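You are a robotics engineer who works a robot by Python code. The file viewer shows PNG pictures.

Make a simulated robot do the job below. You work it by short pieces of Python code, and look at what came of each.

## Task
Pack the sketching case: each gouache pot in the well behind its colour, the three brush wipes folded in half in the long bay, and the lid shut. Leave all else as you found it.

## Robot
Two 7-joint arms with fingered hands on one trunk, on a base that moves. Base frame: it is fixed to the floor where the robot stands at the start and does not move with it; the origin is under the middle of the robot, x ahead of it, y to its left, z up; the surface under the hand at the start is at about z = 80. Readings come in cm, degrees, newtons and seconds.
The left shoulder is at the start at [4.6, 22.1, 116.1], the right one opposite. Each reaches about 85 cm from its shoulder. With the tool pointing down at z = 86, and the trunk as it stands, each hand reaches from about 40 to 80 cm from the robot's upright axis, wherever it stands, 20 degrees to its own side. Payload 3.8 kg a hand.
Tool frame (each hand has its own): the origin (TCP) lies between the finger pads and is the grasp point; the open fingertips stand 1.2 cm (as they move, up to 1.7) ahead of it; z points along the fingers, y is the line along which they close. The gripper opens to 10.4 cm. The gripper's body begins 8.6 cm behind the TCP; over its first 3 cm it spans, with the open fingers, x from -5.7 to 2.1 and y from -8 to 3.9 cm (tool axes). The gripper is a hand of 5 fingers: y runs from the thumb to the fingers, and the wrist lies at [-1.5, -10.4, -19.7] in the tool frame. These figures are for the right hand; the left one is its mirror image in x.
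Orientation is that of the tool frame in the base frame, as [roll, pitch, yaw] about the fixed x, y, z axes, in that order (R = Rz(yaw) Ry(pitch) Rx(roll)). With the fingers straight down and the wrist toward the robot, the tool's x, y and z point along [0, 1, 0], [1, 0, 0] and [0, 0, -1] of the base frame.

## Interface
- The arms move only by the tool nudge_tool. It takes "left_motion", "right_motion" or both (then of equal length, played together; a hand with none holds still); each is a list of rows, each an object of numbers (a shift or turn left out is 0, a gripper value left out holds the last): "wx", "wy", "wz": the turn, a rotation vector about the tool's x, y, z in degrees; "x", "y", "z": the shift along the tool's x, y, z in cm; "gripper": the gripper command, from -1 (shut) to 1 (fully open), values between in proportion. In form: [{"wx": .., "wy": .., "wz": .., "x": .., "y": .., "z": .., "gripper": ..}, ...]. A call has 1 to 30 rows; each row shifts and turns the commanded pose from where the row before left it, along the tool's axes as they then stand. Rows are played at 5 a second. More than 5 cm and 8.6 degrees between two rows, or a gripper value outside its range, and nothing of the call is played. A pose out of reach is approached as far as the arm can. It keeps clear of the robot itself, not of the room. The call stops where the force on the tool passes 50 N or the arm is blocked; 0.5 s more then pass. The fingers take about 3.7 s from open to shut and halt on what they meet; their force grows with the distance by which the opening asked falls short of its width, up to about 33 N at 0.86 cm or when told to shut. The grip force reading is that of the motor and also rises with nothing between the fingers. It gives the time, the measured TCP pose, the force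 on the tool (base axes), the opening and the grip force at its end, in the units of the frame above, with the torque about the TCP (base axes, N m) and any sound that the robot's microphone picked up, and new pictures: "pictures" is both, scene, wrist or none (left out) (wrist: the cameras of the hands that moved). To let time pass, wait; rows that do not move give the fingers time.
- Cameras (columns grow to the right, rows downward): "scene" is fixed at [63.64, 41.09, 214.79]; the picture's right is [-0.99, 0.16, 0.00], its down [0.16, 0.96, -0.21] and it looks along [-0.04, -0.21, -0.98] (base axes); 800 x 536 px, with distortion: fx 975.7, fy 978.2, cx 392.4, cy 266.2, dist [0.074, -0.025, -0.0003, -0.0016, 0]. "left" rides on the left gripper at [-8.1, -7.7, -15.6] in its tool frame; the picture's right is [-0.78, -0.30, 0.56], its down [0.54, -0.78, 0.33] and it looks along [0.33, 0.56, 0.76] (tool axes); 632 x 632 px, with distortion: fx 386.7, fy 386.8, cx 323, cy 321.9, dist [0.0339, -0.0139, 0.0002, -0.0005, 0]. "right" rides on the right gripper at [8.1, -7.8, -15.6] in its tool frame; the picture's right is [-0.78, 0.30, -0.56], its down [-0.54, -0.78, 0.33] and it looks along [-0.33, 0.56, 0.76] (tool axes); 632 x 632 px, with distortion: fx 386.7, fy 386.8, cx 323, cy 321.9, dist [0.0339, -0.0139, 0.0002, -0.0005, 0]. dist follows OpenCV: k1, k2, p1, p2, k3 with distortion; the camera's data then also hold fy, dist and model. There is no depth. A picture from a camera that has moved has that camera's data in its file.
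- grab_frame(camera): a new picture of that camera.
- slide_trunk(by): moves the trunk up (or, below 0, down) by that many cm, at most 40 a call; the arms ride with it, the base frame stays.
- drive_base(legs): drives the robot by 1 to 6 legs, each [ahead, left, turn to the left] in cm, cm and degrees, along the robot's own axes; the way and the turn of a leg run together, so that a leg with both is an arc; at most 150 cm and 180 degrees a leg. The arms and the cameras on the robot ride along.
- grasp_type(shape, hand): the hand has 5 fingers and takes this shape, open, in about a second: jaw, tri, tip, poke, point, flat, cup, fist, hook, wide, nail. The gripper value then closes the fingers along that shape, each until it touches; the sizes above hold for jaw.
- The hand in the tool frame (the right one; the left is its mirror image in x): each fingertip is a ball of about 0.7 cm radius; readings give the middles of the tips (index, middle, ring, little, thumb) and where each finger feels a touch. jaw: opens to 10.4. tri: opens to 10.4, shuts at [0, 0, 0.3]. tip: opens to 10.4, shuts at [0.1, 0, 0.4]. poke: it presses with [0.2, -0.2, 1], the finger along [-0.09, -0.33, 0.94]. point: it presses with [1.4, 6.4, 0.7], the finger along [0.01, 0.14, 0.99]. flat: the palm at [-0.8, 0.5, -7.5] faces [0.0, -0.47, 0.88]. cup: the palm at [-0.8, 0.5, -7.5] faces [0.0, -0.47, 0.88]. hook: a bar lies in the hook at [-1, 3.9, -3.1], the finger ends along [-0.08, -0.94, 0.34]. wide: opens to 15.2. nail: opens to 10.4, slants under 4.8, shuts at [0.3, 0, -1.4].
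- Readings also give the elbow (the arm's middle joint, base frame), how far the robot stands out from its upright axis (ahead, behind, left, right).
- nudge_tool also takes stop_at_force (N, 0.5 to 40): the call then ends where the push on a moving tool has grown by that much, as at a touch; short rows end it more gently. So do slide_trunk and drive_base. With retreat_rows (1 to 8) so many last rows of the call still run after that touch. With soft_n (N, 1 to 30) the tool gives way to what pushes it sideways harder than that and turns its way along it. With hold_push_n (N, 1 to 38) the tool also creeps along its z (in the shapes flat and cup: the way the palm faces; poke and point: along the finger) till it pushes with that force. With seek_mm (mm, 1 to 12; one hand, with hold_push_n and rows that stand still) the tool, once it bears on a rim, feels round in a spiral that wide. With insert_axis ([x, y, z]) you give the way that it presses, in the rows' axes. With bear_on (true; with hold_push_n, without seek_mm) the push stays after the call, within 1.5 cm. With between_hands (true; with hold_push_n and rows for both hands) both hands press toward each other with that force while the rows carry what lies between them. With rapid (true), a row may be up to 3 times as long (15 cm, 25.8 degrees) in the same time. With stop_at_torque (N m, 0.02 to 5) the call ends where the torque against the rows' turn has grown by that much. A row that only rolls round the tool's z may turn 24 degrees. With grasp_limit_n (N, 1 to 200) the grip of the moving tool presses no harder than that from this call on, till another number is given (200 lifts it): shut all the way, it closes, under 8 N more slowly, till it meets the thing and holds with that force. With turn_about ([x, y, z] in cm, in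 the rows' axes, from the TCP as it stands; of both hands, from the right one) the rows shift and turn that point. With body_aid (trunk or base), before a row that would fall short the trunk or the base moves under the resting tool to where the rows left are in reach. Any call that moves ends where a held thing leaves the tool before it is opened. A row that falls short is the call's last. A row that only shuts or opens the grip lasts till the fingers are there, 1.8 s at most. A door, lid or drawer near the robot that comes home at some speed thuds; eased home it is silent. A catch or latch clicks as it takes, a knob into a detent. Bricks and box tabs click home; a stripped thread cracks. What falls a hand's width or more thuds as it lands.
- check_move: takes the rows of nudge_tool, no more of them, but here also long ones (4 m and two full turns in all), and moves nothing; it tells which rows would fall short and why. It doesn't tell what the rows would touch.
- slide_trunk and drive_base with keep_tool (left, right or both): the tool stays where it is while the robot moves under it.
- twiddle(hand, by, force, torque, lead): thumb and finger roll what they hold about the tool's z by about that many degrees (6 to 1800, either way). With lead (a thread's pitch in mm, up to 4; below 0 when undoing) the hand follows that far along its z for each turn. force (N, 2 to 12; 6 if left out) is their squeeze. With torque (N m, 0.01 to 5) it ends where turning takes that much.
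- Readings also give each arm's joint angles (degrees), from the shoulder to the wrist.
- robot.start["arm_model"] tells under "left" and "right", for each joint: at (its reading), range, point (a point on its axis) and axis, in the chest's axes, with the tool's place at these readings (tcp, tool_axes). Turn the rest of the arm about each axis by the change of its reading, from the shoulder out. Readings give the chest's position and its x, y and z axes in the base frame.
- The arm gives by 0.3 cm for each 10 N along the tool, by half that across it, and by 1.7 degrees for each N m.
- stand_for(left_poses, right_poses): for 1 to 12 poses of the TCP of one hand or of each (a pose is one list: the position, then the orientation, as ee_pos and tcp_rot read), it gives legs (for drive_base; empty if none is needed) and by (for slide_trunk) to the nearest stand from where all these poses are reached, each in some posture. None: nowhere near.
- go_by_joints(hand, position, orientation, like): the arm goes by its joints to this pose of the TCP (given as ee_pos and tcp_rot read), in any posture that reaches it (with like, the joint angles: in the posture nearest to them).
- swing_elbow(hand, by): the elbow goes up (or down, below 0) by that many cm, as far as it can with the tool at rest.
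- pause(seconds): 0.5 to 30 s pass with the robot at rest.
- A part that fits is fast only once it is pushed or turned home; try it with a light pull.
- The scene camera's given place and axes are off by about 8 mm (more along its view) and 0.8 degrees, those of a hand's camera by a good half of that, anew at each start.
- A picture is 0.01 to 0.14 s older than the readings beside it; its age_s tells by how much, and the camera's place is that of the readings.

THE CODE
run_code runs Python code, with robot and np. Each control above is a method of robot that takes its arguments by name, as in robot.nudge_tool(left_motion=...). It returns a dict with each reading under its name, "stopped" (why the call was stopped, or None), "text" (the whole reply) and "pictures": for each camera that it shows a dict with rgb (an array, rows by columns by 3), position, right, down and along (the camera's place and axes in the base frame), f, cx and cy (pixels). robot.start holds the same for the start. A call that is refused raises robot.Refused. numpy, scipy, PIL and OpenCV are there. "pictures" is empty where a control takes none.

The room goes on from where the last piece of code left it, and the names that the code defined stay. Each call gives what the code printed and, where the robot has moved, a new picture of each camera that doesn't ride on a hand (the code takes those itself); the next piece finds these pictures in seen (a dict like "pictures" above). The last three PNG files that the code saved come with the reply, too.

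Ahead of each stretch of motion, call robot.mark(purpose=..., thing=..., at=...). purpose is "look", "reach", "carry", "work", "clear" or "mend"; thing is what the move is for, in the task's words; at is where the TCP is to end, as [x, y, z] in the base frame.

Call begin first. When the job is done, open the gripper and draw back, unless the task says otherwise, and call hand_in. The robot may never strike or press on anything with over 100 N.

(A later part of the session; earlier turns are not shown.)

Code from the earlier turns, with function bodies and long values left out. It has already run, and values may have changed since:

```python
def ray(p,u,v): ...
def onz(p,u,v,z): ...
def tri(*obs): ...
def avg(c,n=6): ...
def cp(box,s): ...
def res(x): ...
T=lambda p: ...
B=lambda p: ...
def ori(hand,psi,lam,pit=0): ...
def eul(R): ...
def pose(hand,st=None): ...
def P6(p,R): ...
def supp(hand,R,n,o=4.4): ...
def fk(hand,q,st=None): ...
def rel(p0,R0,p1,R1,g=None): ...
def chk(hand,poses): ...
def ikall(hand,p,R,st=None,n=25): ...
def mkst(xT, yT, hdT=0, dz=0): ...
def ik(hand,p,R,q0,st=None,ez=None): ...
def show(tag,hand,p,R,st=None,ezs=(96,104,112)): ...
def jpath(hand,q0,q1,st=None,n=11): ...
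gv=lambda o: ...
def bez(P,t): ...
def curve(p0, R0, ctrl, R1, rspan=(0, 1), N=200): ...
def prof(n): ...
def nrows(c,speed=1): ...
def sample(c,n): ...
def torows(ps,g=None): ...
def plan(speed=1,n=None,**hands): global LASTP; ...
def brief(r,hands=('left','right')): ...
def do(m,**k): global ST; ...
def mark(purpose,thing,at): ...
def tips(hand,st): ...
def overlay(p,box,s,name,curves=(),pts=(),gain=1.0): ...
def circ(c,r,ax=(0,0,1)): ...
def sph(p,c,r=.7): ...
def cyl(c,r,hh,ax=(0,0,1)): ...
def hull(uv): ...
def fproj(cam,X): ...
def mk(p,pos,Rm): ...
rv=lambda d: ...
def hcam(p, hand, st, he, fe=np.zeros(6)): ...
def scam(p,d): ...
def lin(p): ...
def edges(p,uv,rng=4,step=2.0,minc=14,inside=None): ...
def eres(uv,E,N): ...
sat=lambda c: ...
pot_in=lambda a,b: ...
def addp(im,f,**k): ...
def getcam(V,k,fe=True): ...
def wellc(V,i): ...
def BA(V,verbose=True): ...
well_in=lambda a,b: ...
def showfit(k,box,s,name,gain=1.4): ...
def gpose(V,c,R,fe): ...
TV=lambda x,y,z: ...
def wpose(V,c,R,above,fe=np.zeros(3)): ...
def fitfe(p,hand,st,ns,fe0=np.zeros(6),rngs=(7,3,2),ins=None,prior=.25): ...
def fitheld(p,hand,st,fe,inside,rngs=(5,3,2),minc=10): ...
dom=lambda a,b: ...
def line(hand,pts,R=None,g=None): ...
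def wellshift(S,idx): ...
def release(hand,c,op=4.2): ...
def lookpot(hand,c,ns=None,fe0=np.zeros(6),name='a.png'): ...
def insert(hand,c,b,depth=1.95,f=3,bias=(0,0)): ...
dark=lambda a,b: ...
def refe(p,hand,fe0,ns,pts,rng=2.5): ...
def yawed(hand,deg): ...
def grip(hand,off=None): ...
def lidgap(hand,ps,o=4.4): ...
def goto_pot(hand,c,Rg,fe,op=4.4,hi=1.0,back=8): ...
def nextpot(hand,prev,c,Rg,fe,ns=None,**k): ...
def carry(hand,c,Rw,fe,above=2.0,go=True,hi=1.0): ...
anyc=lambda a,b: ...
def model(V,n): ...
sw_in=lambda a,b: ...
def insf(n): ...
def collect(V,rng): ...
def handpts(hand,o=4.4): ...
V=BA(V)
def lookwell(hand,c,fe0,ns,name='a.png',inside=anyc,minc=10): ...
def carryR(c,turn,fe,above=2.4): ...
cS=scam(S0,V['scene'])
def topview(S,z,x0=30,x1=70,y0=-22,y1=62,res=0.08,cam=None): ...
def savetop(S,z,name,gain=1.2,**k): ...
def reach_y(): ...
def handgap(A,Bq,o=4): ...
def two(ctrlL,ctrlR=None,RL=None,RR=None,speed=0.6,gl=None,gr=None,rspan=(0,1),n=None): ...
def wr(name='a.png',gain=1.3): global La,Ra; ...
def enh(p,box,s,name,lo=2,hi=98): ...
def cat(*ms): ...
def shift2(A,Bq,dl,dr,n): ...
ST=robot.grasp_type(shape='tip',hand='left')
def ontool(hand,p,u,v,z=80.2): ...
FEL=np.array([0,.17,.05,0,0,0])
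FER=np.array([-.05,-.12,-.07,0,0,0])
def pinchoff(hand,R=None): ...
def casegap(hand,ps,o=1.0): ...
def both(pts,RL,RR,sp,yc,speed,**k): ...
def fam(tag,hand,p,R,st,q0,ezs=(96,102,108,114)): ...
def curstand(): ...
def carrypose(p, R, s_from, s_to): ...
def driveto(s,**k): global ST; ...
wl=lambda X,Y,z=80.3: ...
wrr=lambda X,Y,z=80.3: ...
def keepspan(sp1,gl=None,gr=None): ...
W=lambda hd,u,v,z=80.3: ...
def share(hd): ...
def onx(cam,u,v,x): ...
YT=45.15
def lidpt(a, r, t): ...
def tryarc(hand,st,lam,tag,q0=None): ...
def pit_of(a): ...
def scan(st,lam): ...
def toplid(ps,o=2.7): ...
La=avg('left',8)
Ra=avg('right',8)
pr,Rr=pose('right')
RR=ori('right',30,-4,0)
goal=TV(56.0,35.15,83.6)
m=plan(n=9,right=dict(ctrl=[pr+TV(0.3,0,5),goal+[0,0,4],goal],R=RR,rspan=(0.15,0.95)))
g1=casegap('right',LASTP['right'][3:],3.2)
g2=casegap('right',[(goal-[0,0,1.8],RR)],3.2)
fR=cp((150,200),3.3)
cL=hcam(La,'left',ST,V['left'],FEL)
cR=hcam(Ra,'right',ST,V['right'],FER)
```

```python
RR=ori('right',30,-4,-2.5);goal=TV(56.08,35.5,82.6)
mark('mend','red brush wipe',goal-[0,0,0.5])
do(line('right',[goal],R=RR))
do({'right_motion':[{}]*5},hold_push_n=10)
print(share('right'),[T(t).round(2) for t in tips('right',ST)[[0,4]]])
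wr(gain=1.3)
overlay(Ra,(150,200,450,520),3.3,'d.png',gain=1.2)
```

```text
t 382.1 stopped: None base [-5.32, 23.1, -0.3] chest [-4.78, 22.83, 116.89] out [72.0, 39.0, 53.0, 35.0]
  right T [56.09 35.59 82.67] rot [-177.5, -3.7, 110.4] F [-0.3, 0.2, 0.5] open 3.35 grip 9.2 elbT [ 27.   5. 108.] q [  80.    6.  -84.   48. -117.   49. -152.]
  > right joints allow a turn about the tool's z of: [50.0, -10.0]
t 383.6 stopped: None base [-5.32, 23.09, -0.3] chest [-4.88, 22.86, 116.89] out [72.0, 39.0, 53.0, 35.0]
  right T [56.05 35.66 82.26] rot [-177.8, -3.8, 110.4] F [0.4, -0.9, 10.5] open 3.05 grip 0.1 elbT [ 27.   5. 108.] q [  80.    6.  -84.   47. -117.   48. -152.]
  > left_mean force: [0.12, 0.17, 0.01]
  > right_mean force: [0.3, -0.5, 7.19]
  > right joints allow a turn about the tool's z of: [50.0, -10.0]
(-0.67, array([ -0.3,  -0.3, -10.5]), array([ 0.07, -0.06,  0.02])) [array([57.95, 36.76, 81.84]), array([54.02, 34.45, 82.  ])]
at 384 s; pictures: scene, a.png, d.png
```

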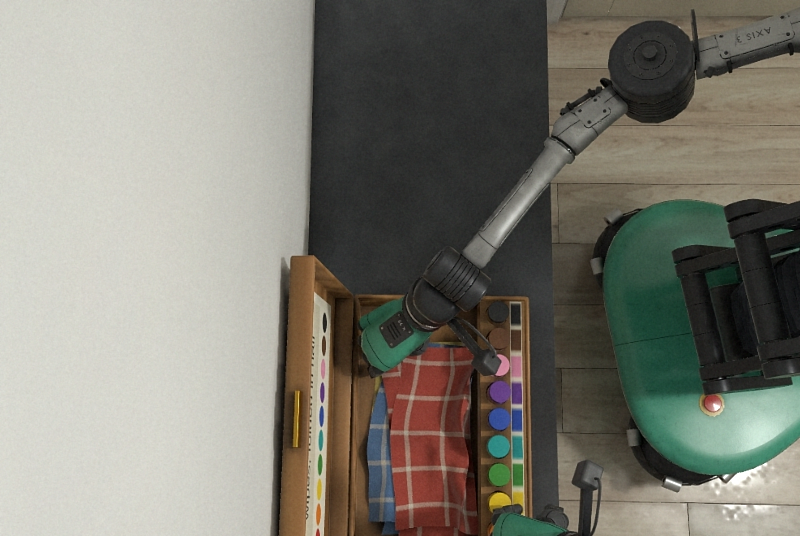

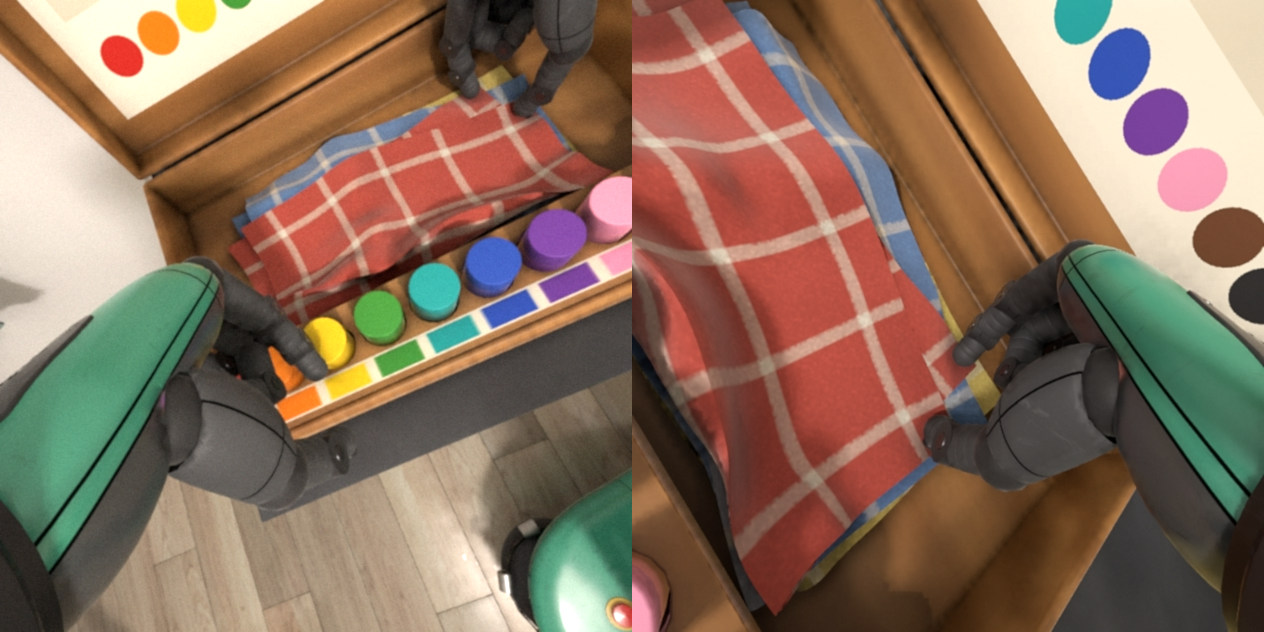

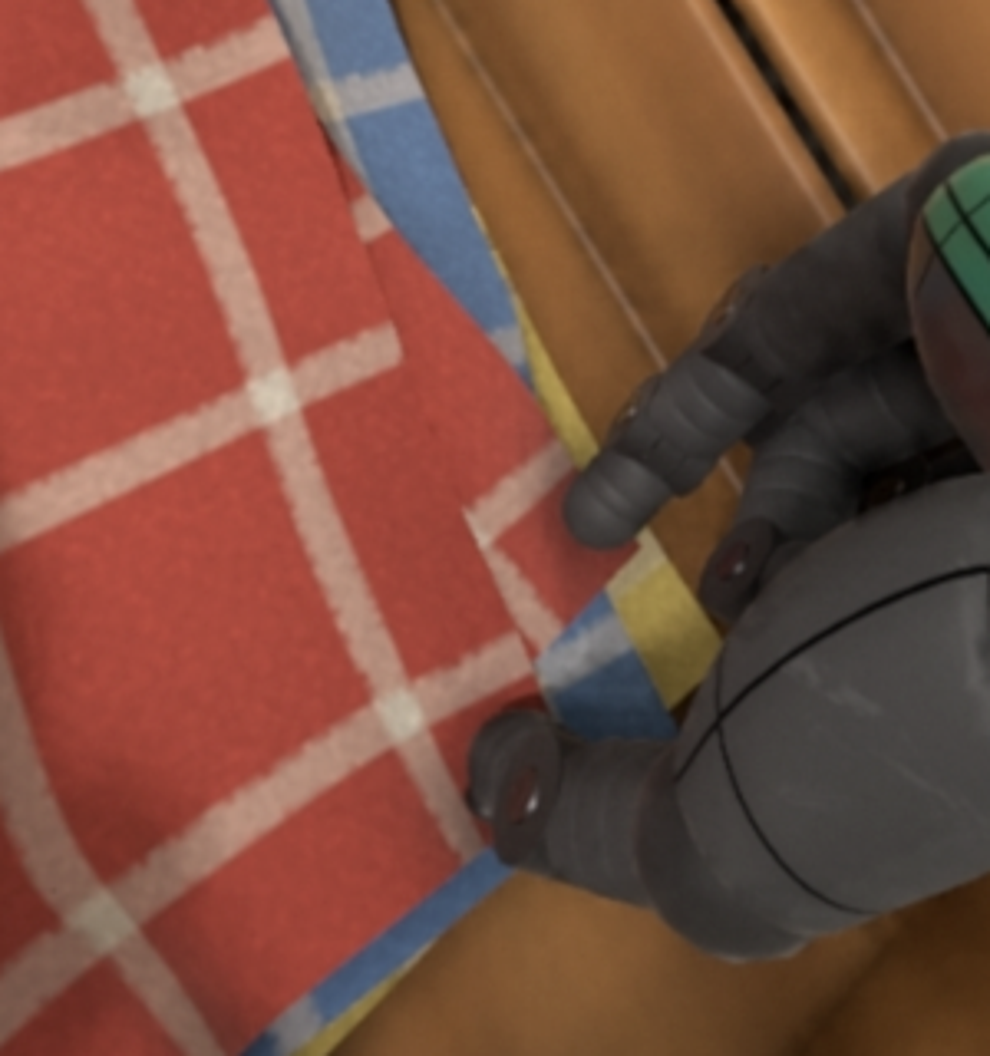

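```python
do({'right_motion':[{'gripper':-1}]},hold_push_n=10,grasp_limit_n=15)
tp=np.array(ST['right_fingertips']);print(tp[[0,4]],np.linalg.norm(tp[0]-tp[4]))
wr(gain=1.3)
overlay(Ra,(150,200,450,520),3.3,'d.png',gain=1.2)
overlay(La,(400,20,632,220),4.5,'b.png',gain=1.4)
```

```text
t 385.9 stopped: None base [-5.33, 23.09, -0.3] chest [-4.9, 22.87, 116.89] out [72.0, 39.0, 53.0, 35.0]
  right T [55.97 35.65 82.21] rot [-177.6, -3.8, 110.4] F [-1.6, -0.6, 9.7] open 0.0 grip 15.1 elbT [ 27.   5. 108.] q [  80.    6.  -84.   47. -117.   48. -152.]
  > right joints allow a turn about the tool's z of: [50.0, -10.0]
[[ 0.3  -0.16  0.16]
 [ 0.08 -1.51  0.2 ]] 1.368393218340401
at 386 s; pictures: scene, a.png, d.png, b.png
```

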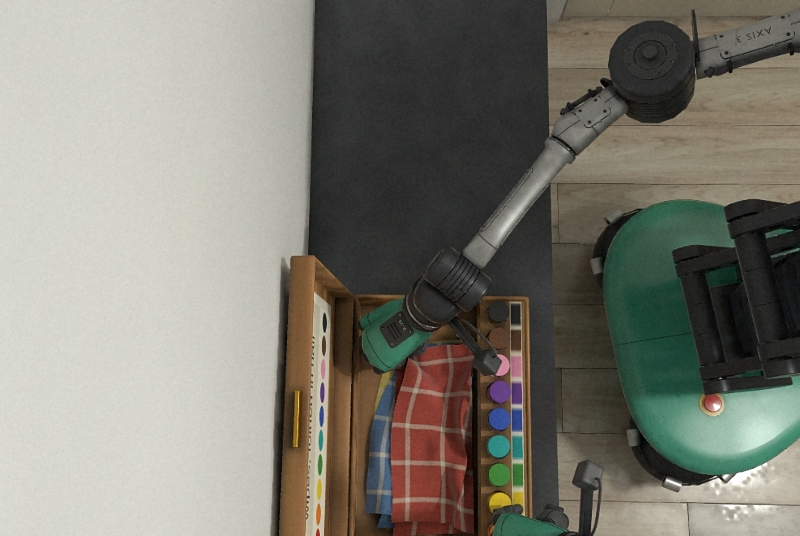

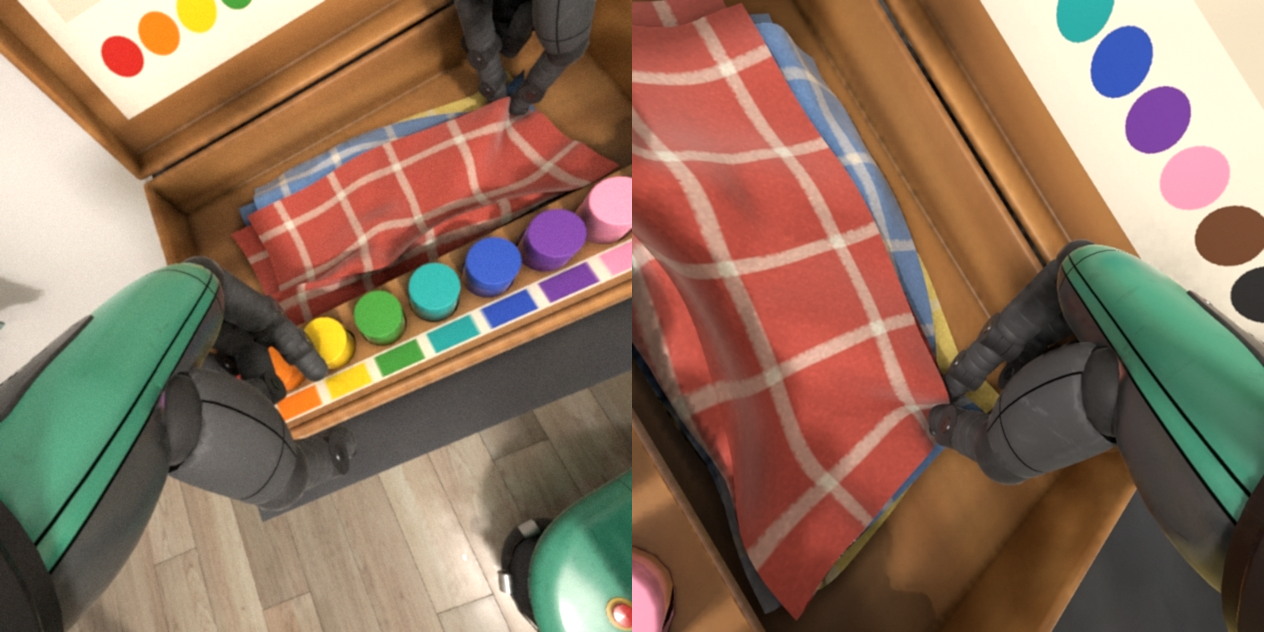

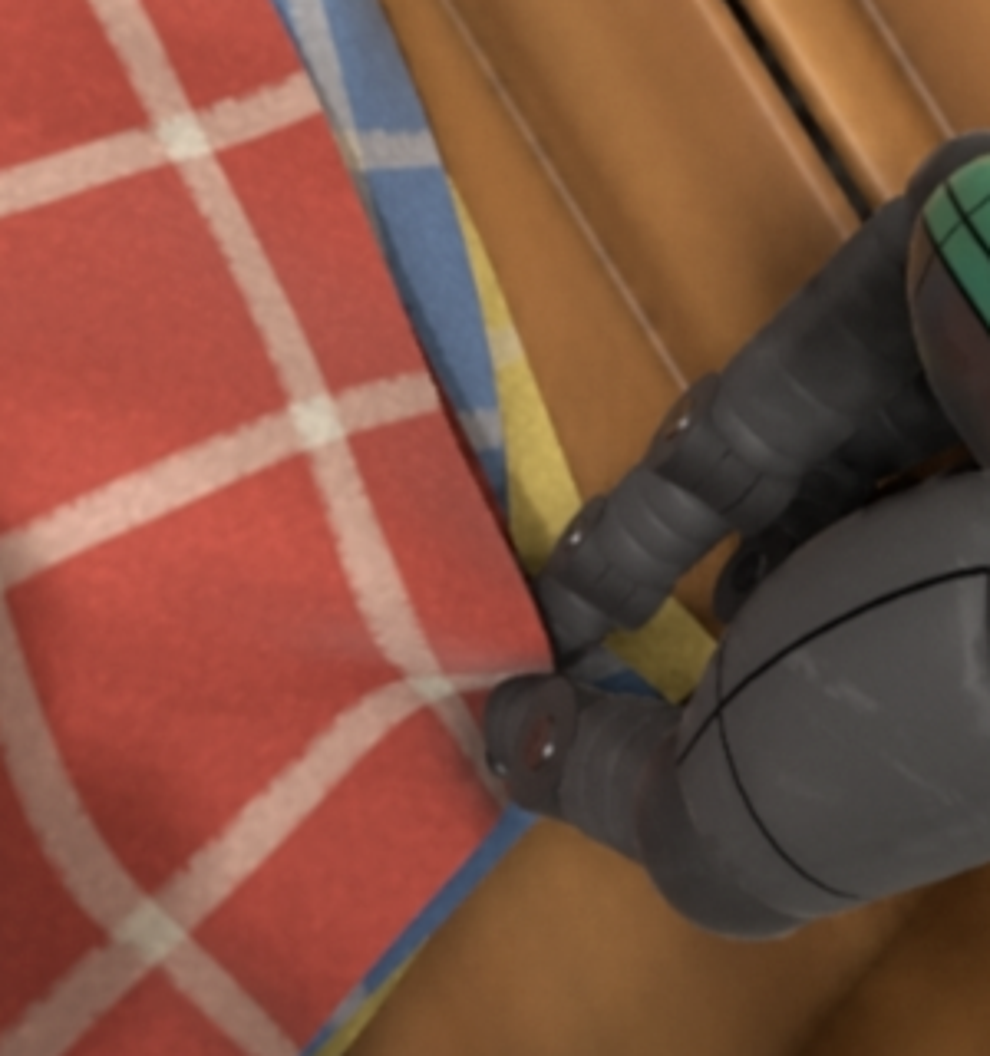

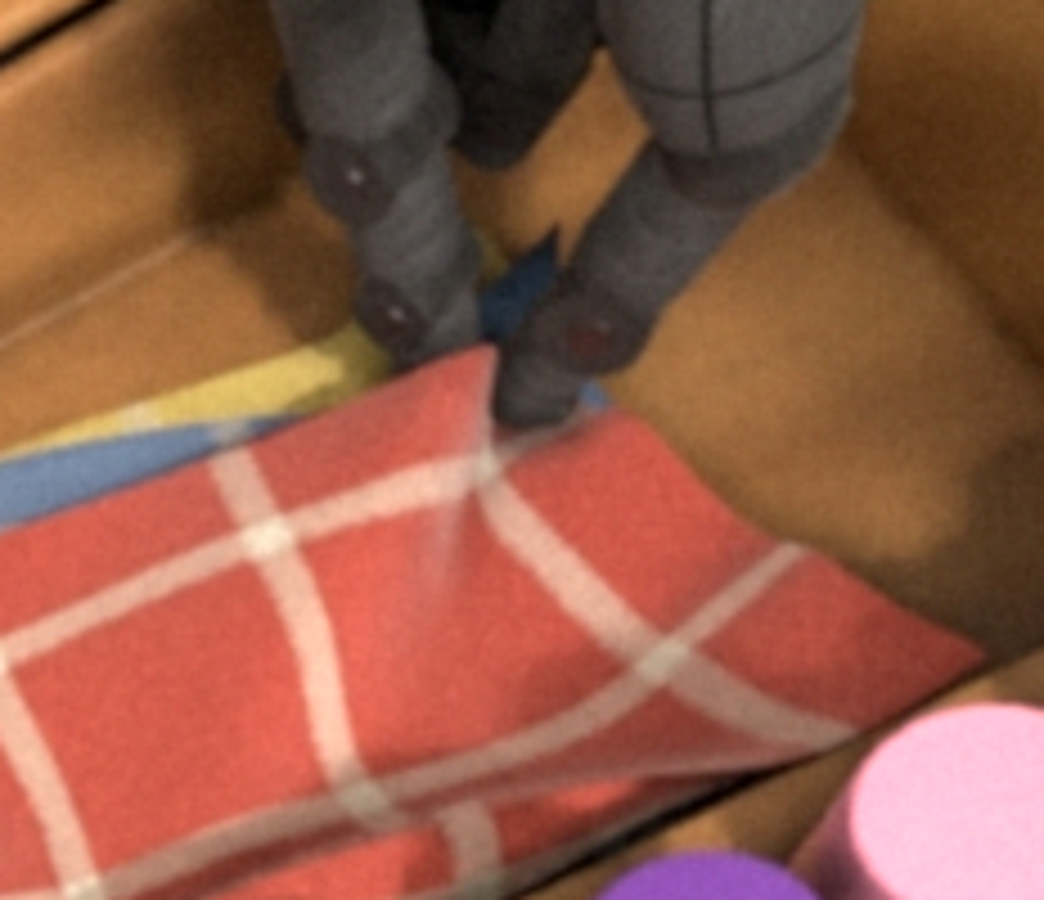

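```python
pr,Rr=pose('right')
mark('clear','red brush wipe',pr+[0,0,7])
m=line('right',[pr+[0,0,0.6],pr+[0,0,1.1]])
m['right_motion']+=[{'gripper':gv(2.2)}]
do(m)
wr(gain=1.3)
p1=pose('right')[0]
do(line('right',[p1+TV(-0.1*z,0,z) for z in (1.2,3.5,6)]))
wr(gain=1.3)
overlay(Ra,(100,150,450,560),2.8,'d.png',gain=1.2)
overlay(La,(200,20,632,360),2.7,'b.png',gain=1.4)
```

```text
t 387.4 stopped: None base [-5.32, 23.09, -0.3] chest [-4.77, 22.86, 116.91] out [72.0, 39.0, 53.0, 35.0]
  right T [56.   35.55 82.72] rot [-177.6, -3.7, 110.4] F [0.0, 0.4, 0.1] open 2.12 grip 0.0 elbT [ 27.   5. 108.] q [  80.    7.  -84.   49. -117.   49. -152.]
  > right joints allow a turn about the tool's z of: [50.0, -10.0]
t 388.4 stopped: None base [-5.32, 23.09, -0.3] chest [-4.8, 22.86, 116.91] out [71.0, 39.0, 53.0, 35.0]
  right T [55.37 35.61 88.82] rot [-177.7, -3.7, 110.5] F [-0.1, 0.1, -0.1] open 2.15 grip 0.1 elbT [ 28.   3. 111.] q [  85.   10.  -83.   58. -116.   55. -148.]
  > right joints allow a turn about the tool's z of: [60.0, -10.0]
at 388 s; pictures: scene, a.png, d.png, b.png
```

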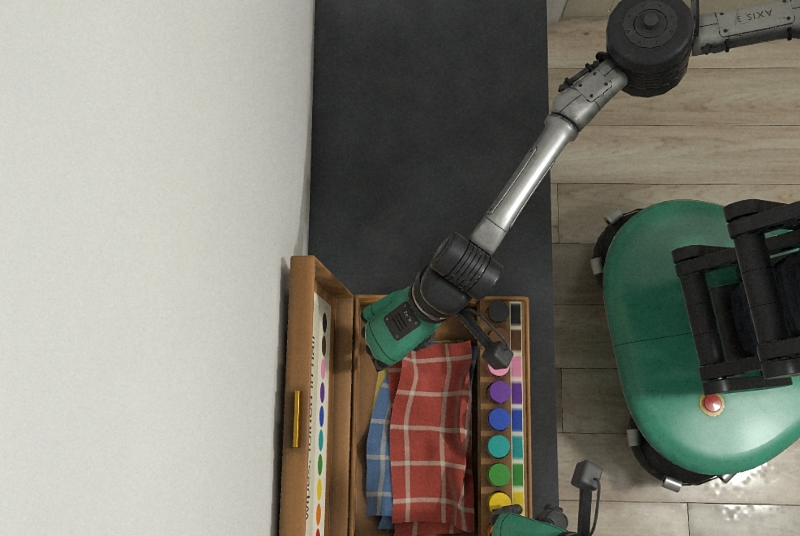

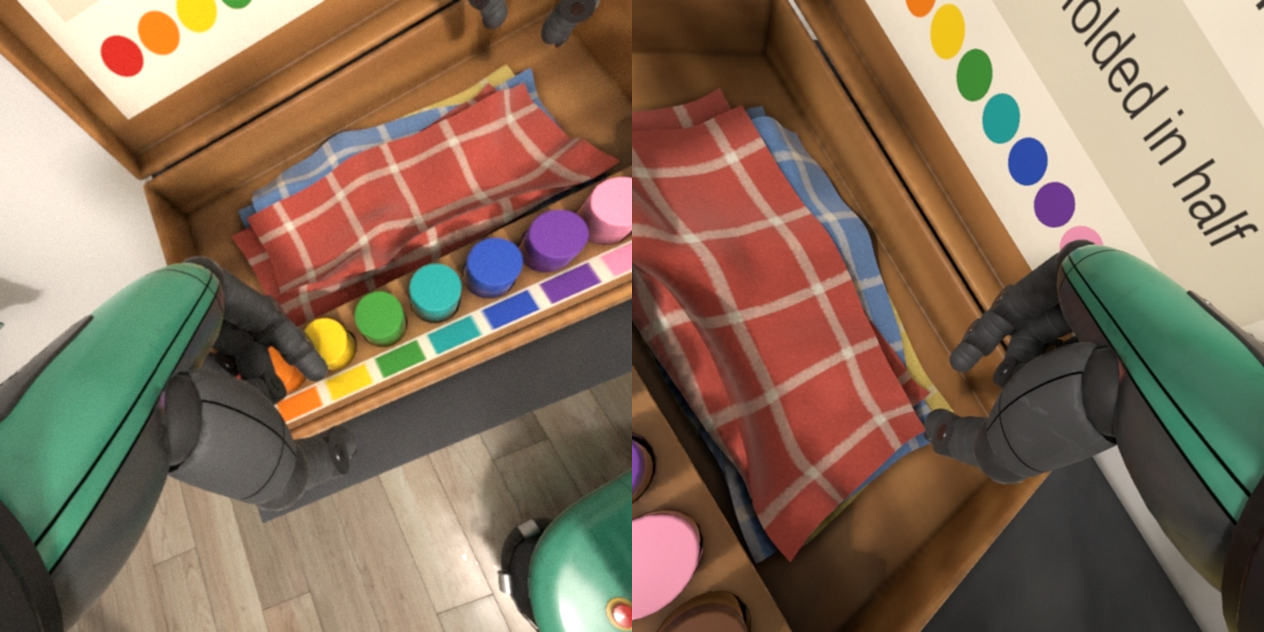

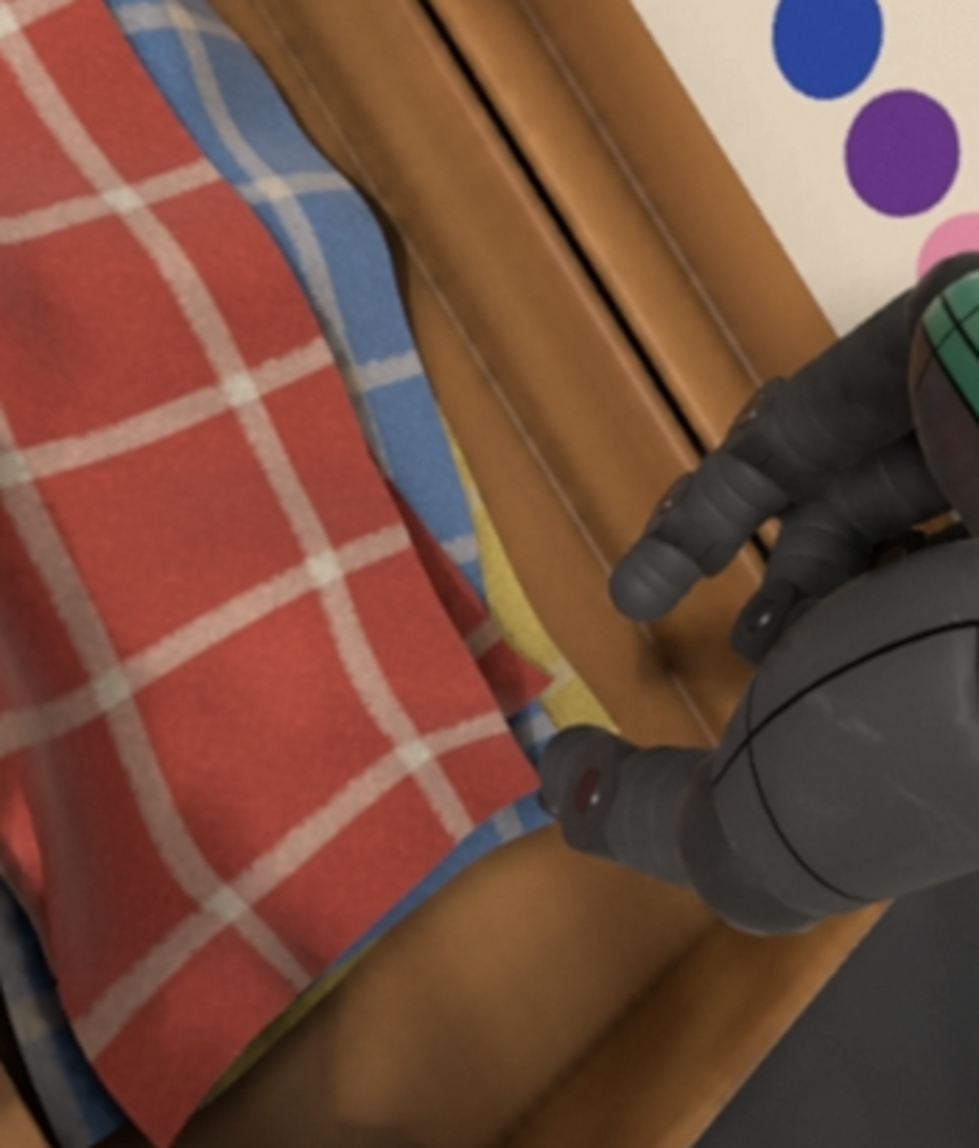

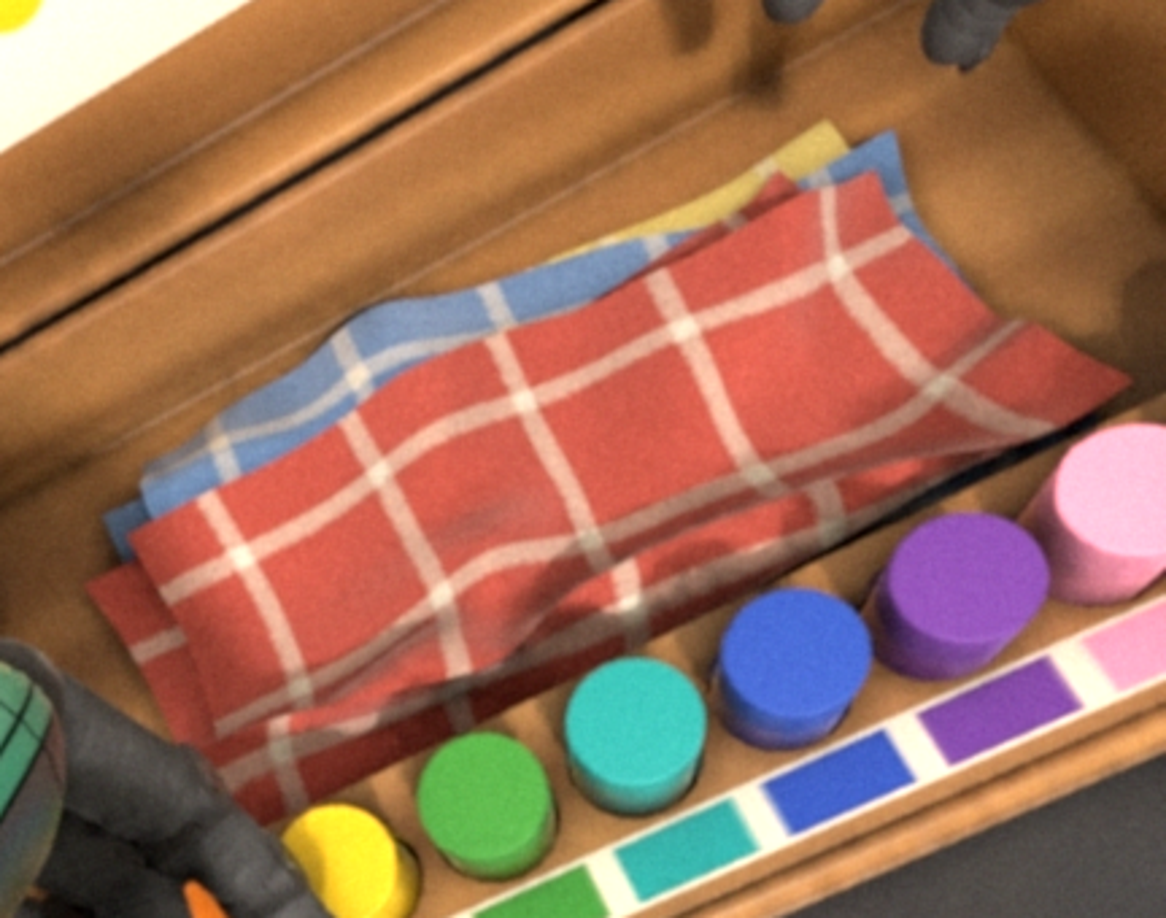

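```python
cL=hcam(La,'left',ST,V['left'],FEL);cR=hcam(Ra,'right',ST,V['right'],FER)
f1=cp((200,20),2.7);f2=cp((100,150),2.8)
a=T(tri((cL,*f1(780,172)),(cR,*f2(550,682)))[0]);b=T(tri((cL,*f1(877,172)),(cR,*f2(538,790)))[0]);print(a,b,np.linalg.norm(a-b))
a=T(tri((cL,*f1(87,582)),(cR,90,89))[0]);b=T(tri((cL,*f1(128,535)),(cR,112,106))[0]);print(a,b,np.linalg.norm(a-b))
print('fold right',T(tri((cL,*f1(1130,380)),(cR,*f2(165,1148)))[0]))
itip=np.array(ST['left_fingertips'][0])
RL=ori('left',0,0,35);gL=TV(67.3,YT,112.7)-RL@itip
pl=pose('left')[0];pr=pose('right')[0]
m=plan(speed=0.8,left=dict(ctrl=[pl+TV(1,0,14),gL+TV(-12,0,2.5),gL],R=RL),right=dict(ctrl=[pr+TV(-2,-4,7),TV(44,16,97),TV(37,9,96)],R=ori('right',0,-10,-10)))
print(len(m['left_motion']),handgap(LASTP['left'],LASTP['right'],3),casegap('left',LASTP['left'],3),casegap('right',LASTP['right'],3),lidgap('right',LASTP['right'],3))
print(toplid(LASTP['left']))
c=robot.check_move(**m)['text'];print(c[:100])
```

```text
[57.94 35.07 81.24] [55.98 33.33 81.74] 2.666342949905389
[56.71 58.87 81.95] [57.   56.91 82.64] 2.100337138036715
fold right [46.43 33.09 83.77]
13 8.9 2.6 4.7 2.5
[(19.4, 23.1), (19.5, 23.2), (19.4, 23.1), (18.8, 22.5), (17.6, 21.3), (15.9, 19.6), (14.0, 17.7), (12.0, 15.4), (10.3, 13.0), (7.8, 10.2), (5.3, 7.3), (3.5, 4.2), (1.8, 2.0), (1.2, 0.9)]
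every row is in reach
left fingertips at the last pose, as now bent (base frame): [[74.0, 33.2, 112.
at 388 s; pictures: scene
```

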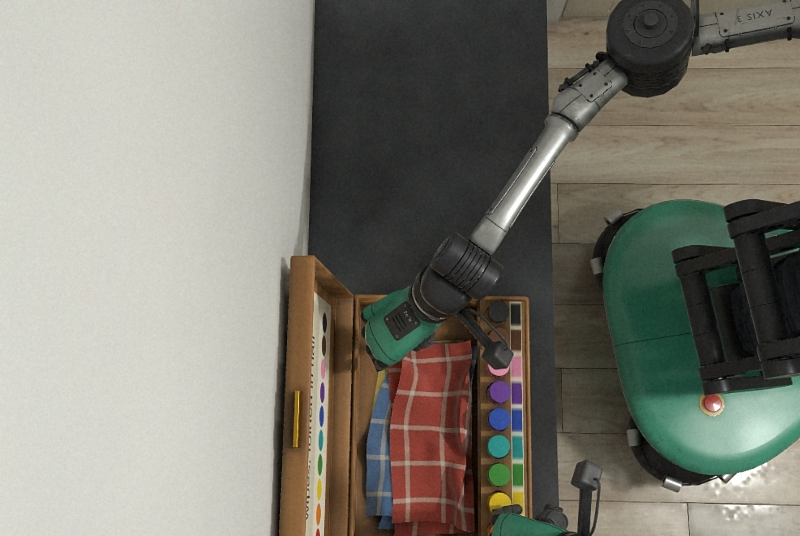

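```python
gL=TV(66.9,YT,112.6)-RL@itip
m=plan(speed=0.8,left=dict(ctrl=[pl+TV(1,0,14),gL+TV(-12,0,2.5),gL],R=RL),right=dict(ctrl=[pr+TV(-2,-4,7),TV(44,16,97),TV(37,9,96)],R=ori('right',0,-10,-10)))
mark('reach','lid',gL)
do(m)
print([T(t).round(2) for t in tips('left',ST)[[0,4]]])
wr(gain=1.0)
overlay(La,(200,250,460,520),4,'d.png',gain=1.0)
S=avg('scene',6)
overlay(S,(255,350,375,480),8,'c.png',gain=1.3)
```

```text
t 391.6 stopped: None base [-5.32, 23.1, -0.3] chest [-4.78, 22.86, 116.95] out [80.0, 39.0, 40.0, 56.0]
  left T [ 65.05  45.11 111.85] rot [145.3, -0.1, 80.1] F [0.1, 0.0, -0.1] open 2.7 grip 0.1 elbT [ 17.  58. 110.] q [ 80.  24. -51.  72.  29. -49.  33.]
  right T [37.1   9.06 96.  ] rot [-169.4, -9.9, 78.2] F [0.9, 0.0, -0.1] open 2.15 grip 0.0 elbT [ 14. -24. 115.] q [  85.   74.  -77.  131. -113.   75. -108.]
  > left joints allow a turn about the tool's z of: [70.0, -80.0]
  > right joints allow a turn about the tool's z of: [300.0, -40.0]
[array([ 66.84,  45.04, 112.58]), array([ 63.45,  45.17, 110.33])]
at 392 s; pictures: scene, a.png, d.png, c.png
```

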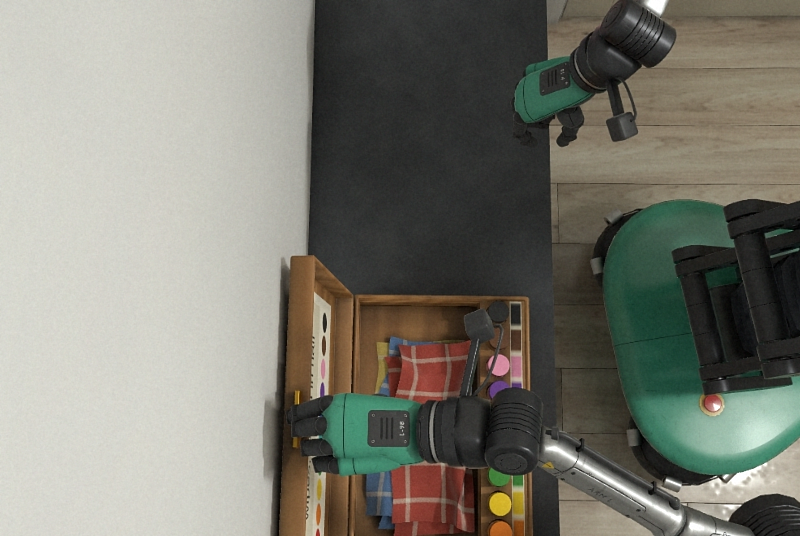

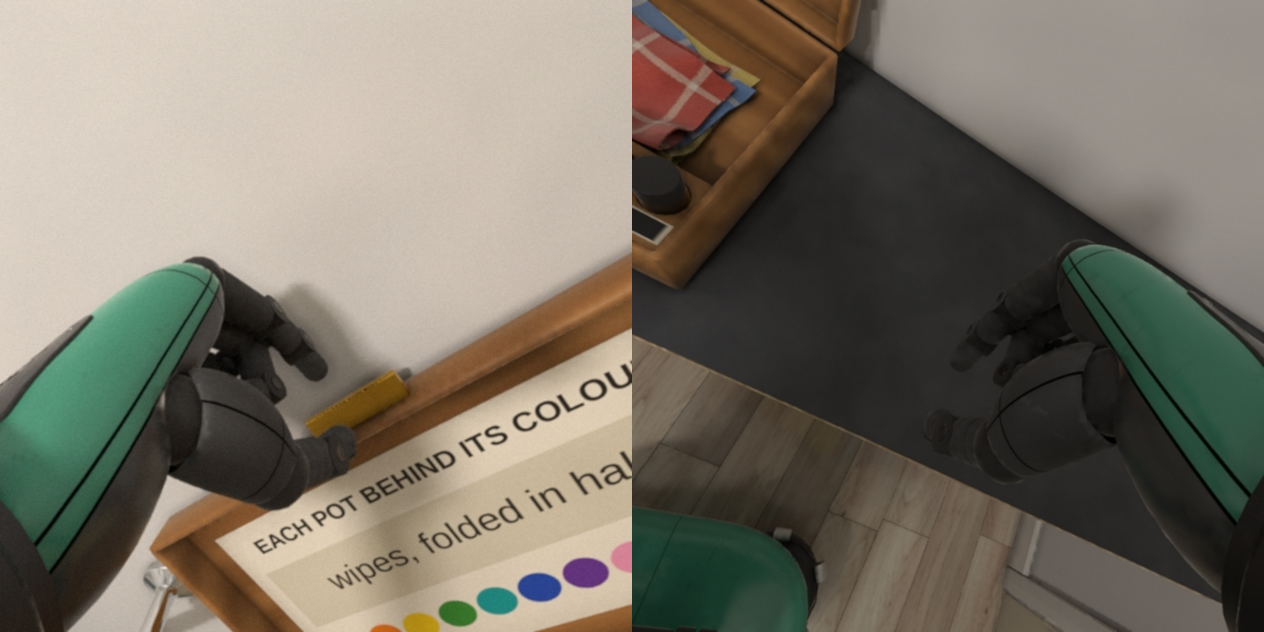

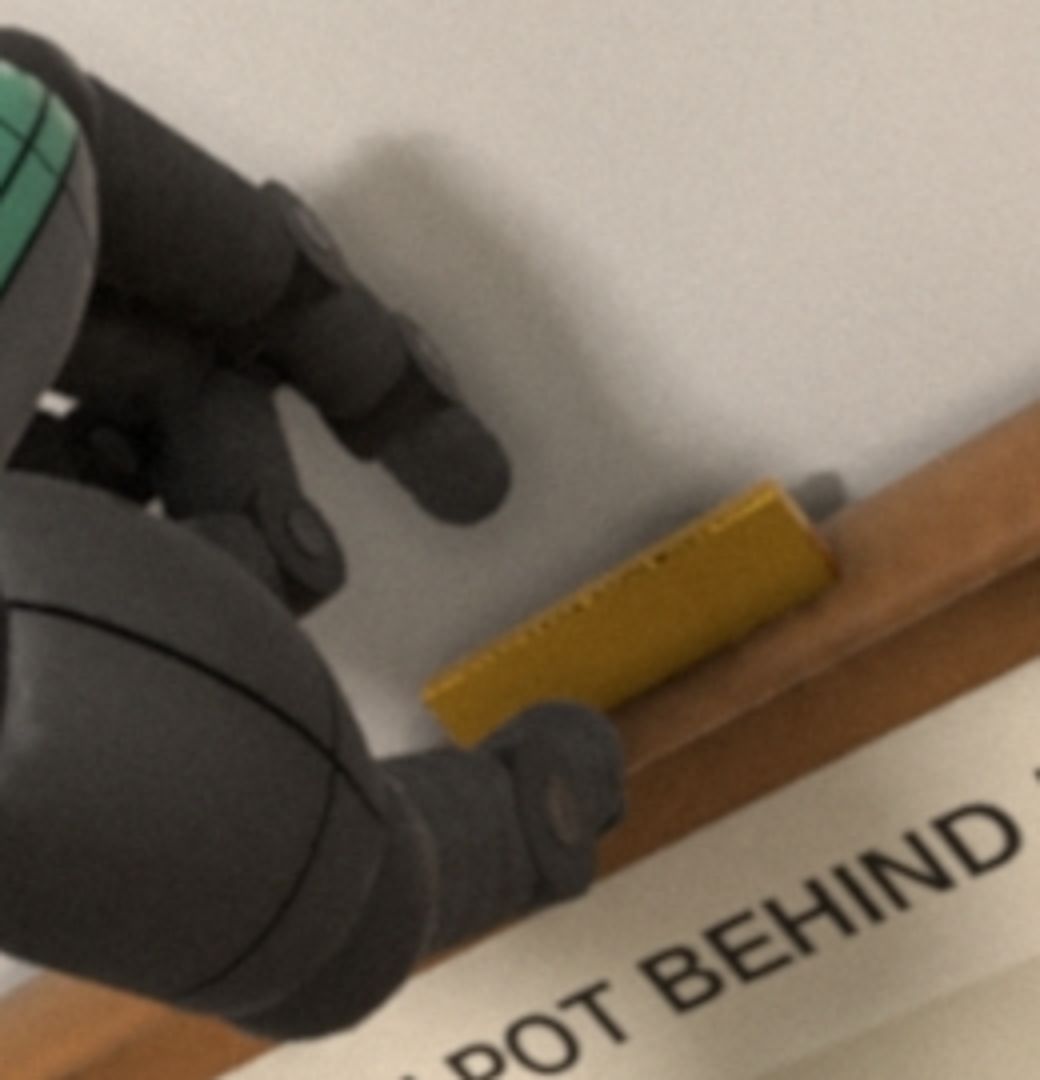

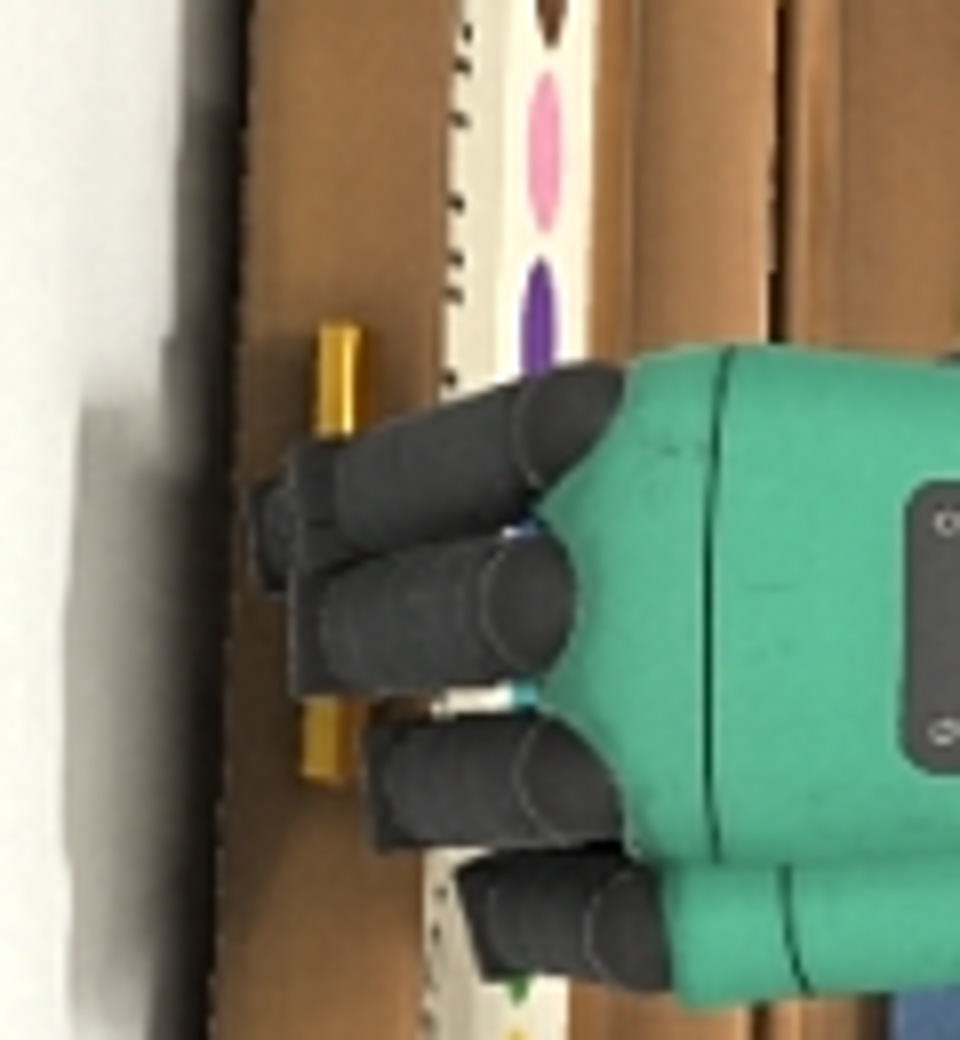

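```python
cL=hcam(La,'left',ST,V['left'],FEL);f1=cp((200,250),4)
print(FEL,[onx(cL,*f1(*a),66.55) for a in [(425,702),(772,490)]],onx(cL,*f1(835,572),66.35))
print('index seen',[ (T(ray(cL,*f1(462,475))[0]+ray(cL,*f1(462,475))[1]*d)).round(2) for d in (20,20.4,20.8)])
f2=cp((255,350),8)
print([T(onz(cS,*f2(250,530),z)).round(2) for z in (112.6,113.8)],T(onz(cS,*f2(310,530),110.4)).round(2))
```

```text
[0.   0.17 0.05 0.   0.   0.  ] [array([ 66.55,  47.85, 110.33]), array([ 66.55,  42.02, 110.38])] [ 66.35  42.03 109.  ]
index seen [array([ 66.54,  45.04, 112.91]), array([ 66.88,  45.21, 112.76]), array([ 67.21,  45.37, 112.61])]
[array([ 67.66,  45.05, 112.6 ]), array([ 67.52,  45.12, 113.8 ])] [ 67.12  44.9  110.4 ]
at 392 s; pictures: none, as the robot has not moved
```

```python
def tipposes(lst):
    it=np.array(ST['left_fingertips'][0]);out=[pose('left')]
    for P,p in lst:
        R=ori('left',0,0,p);out.append((B(np.array(P,float))-R@it,R))
    return out
ps=tipposes([((67.3,YT,112.1),35),((67.65,YT,111.5),35),((67.75,YT,111.0),35),((67.78,YT,110.5),35),((67.78,YT,110.05),35)])
mark('reach','lid',ps[-1][0])
do({'left_motion':torows(ps)},stop_at_force=4)
print([T(t).round(2) for t in tips('left',ST)[[0,4]]])
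La=avg('left',4);overlay(La,(200,250,460,520),4,'d.png',gain=1.0)
```

```text
t 393.7 stopped: None base [-5.32, 23.09, -0.3] chest [-4.77, 22.85, 116.9] out [81.0, 39.0, 40.0, 56.0]
  left T [ 66.05  45.26 109.39] rot [144.5, -0.1, 80.5] F [0.3, 0.0, -0.1] open 2.7 grip 0.1 elbT [ 17.  58. 110.] q [ 79.  24. -53.  69.  26. -45.  36.]
  > left joints allow a turn about the tool's z of: [60.0, -80.0]
[array([ 67.83,  45.2 , 110.15]), array([ 64.47,  45.31, 107.85])]
at 394 s; pictures: scene, d.png
```

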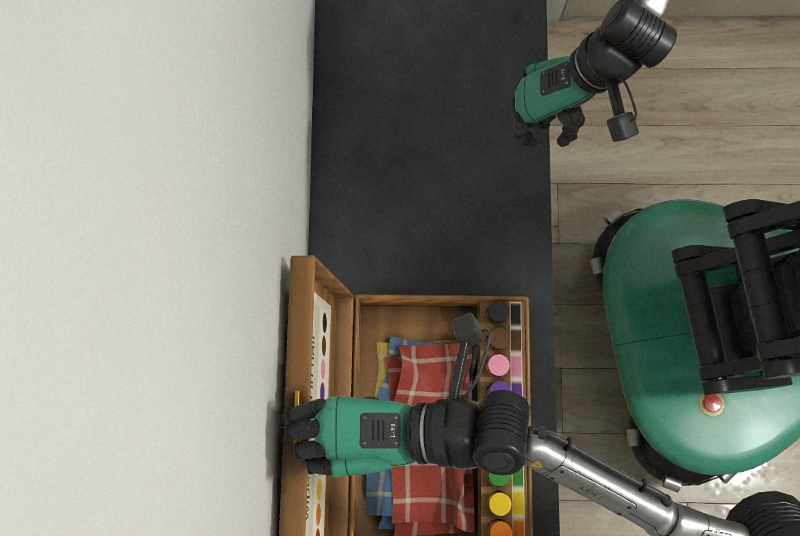

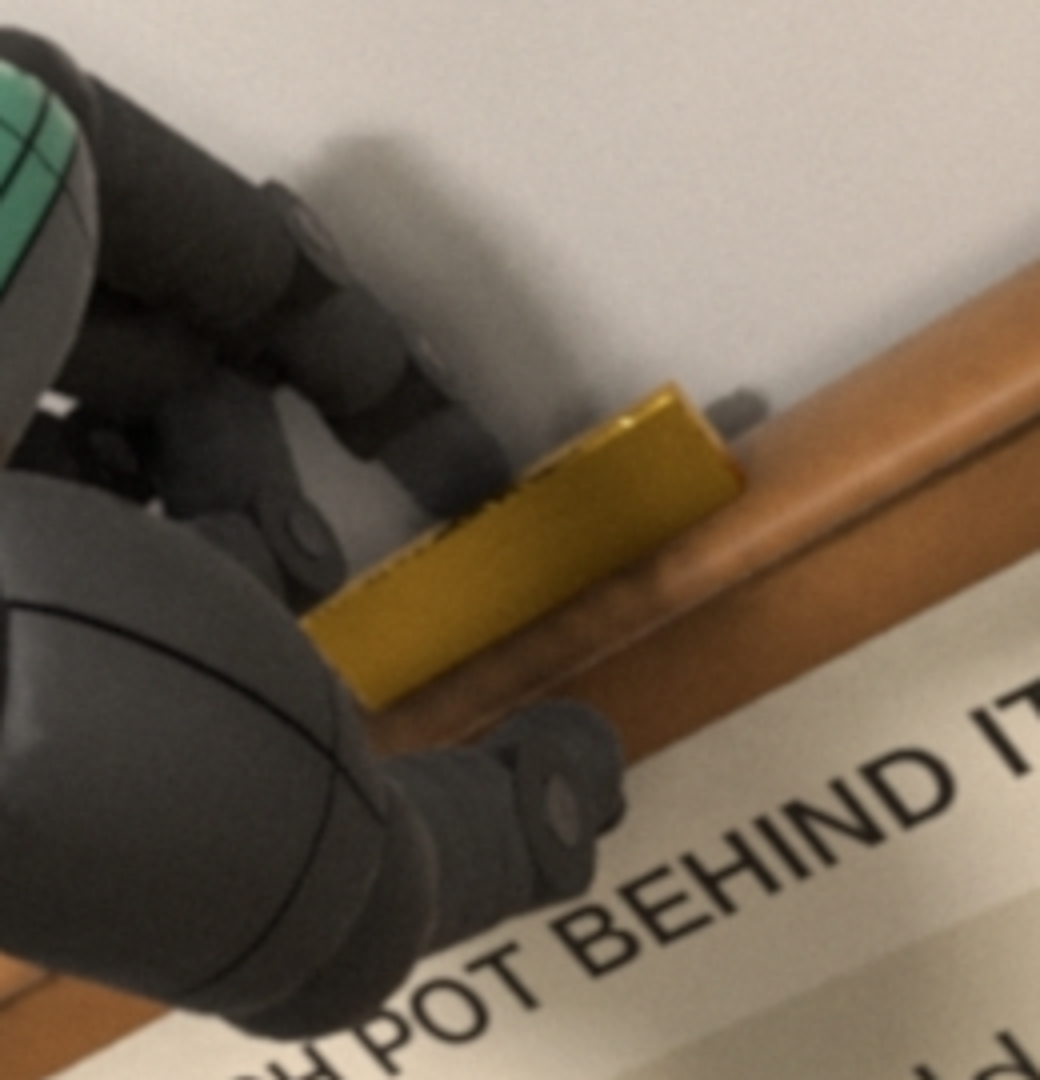

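```python
ps=tipposes([(lidpt(a,24.8,2.1),p) for a,p in [(-8.3,35),(-7.3,33),(-5.8,29),(-4.2,24),(-2.6,19),(-1,14),(0.6,9),(2,5)]])
m={'left_motion':torows(ps)}
c=robot.check_move(**m)['text'];print(c[:100])
if c.startswith('every row'):
    mark('work','lid',ps[-1][0])
    do(m,stop_at_force=8)
    print([T(t).round(2) for t in tips('left',ST)[[0,4]]])
    wr(gain=1.0);overlay(La,(200,250,460,520),4,'d.png',gain=1.0)
```

```text
every row is in reach
left fingertips at the last pose, as now bent (base frame): [[70.1, 33.9, 110.
t 396.4 stopped: None base [-5.32, 23.09, -0.3] chest [-4.77, 22.85, 116.9] out [78.0, 39.0, 35.0, 56.0]
  left T [ 61.47  45.17 110.68] rot [175.3, 0.2, 80.4] F [0.9, -0.1, -0.3] open 2.58 grip 0.1 elbT [ 20.  53. 117.] q [ 95.  13. -52.  48.  49. -75.  16.]
  > left_touch: [[0.01, 1.43, 0.45], -, -, -, -]
  > left joints allow a turn about the tool's z of: [30.0, -50.0]
[array([ 63.38,  45.11, 110.42]), array([ 59.32,  45.22, 110.16])]
at 396 s; pictures: scene, a.png, d.png
```

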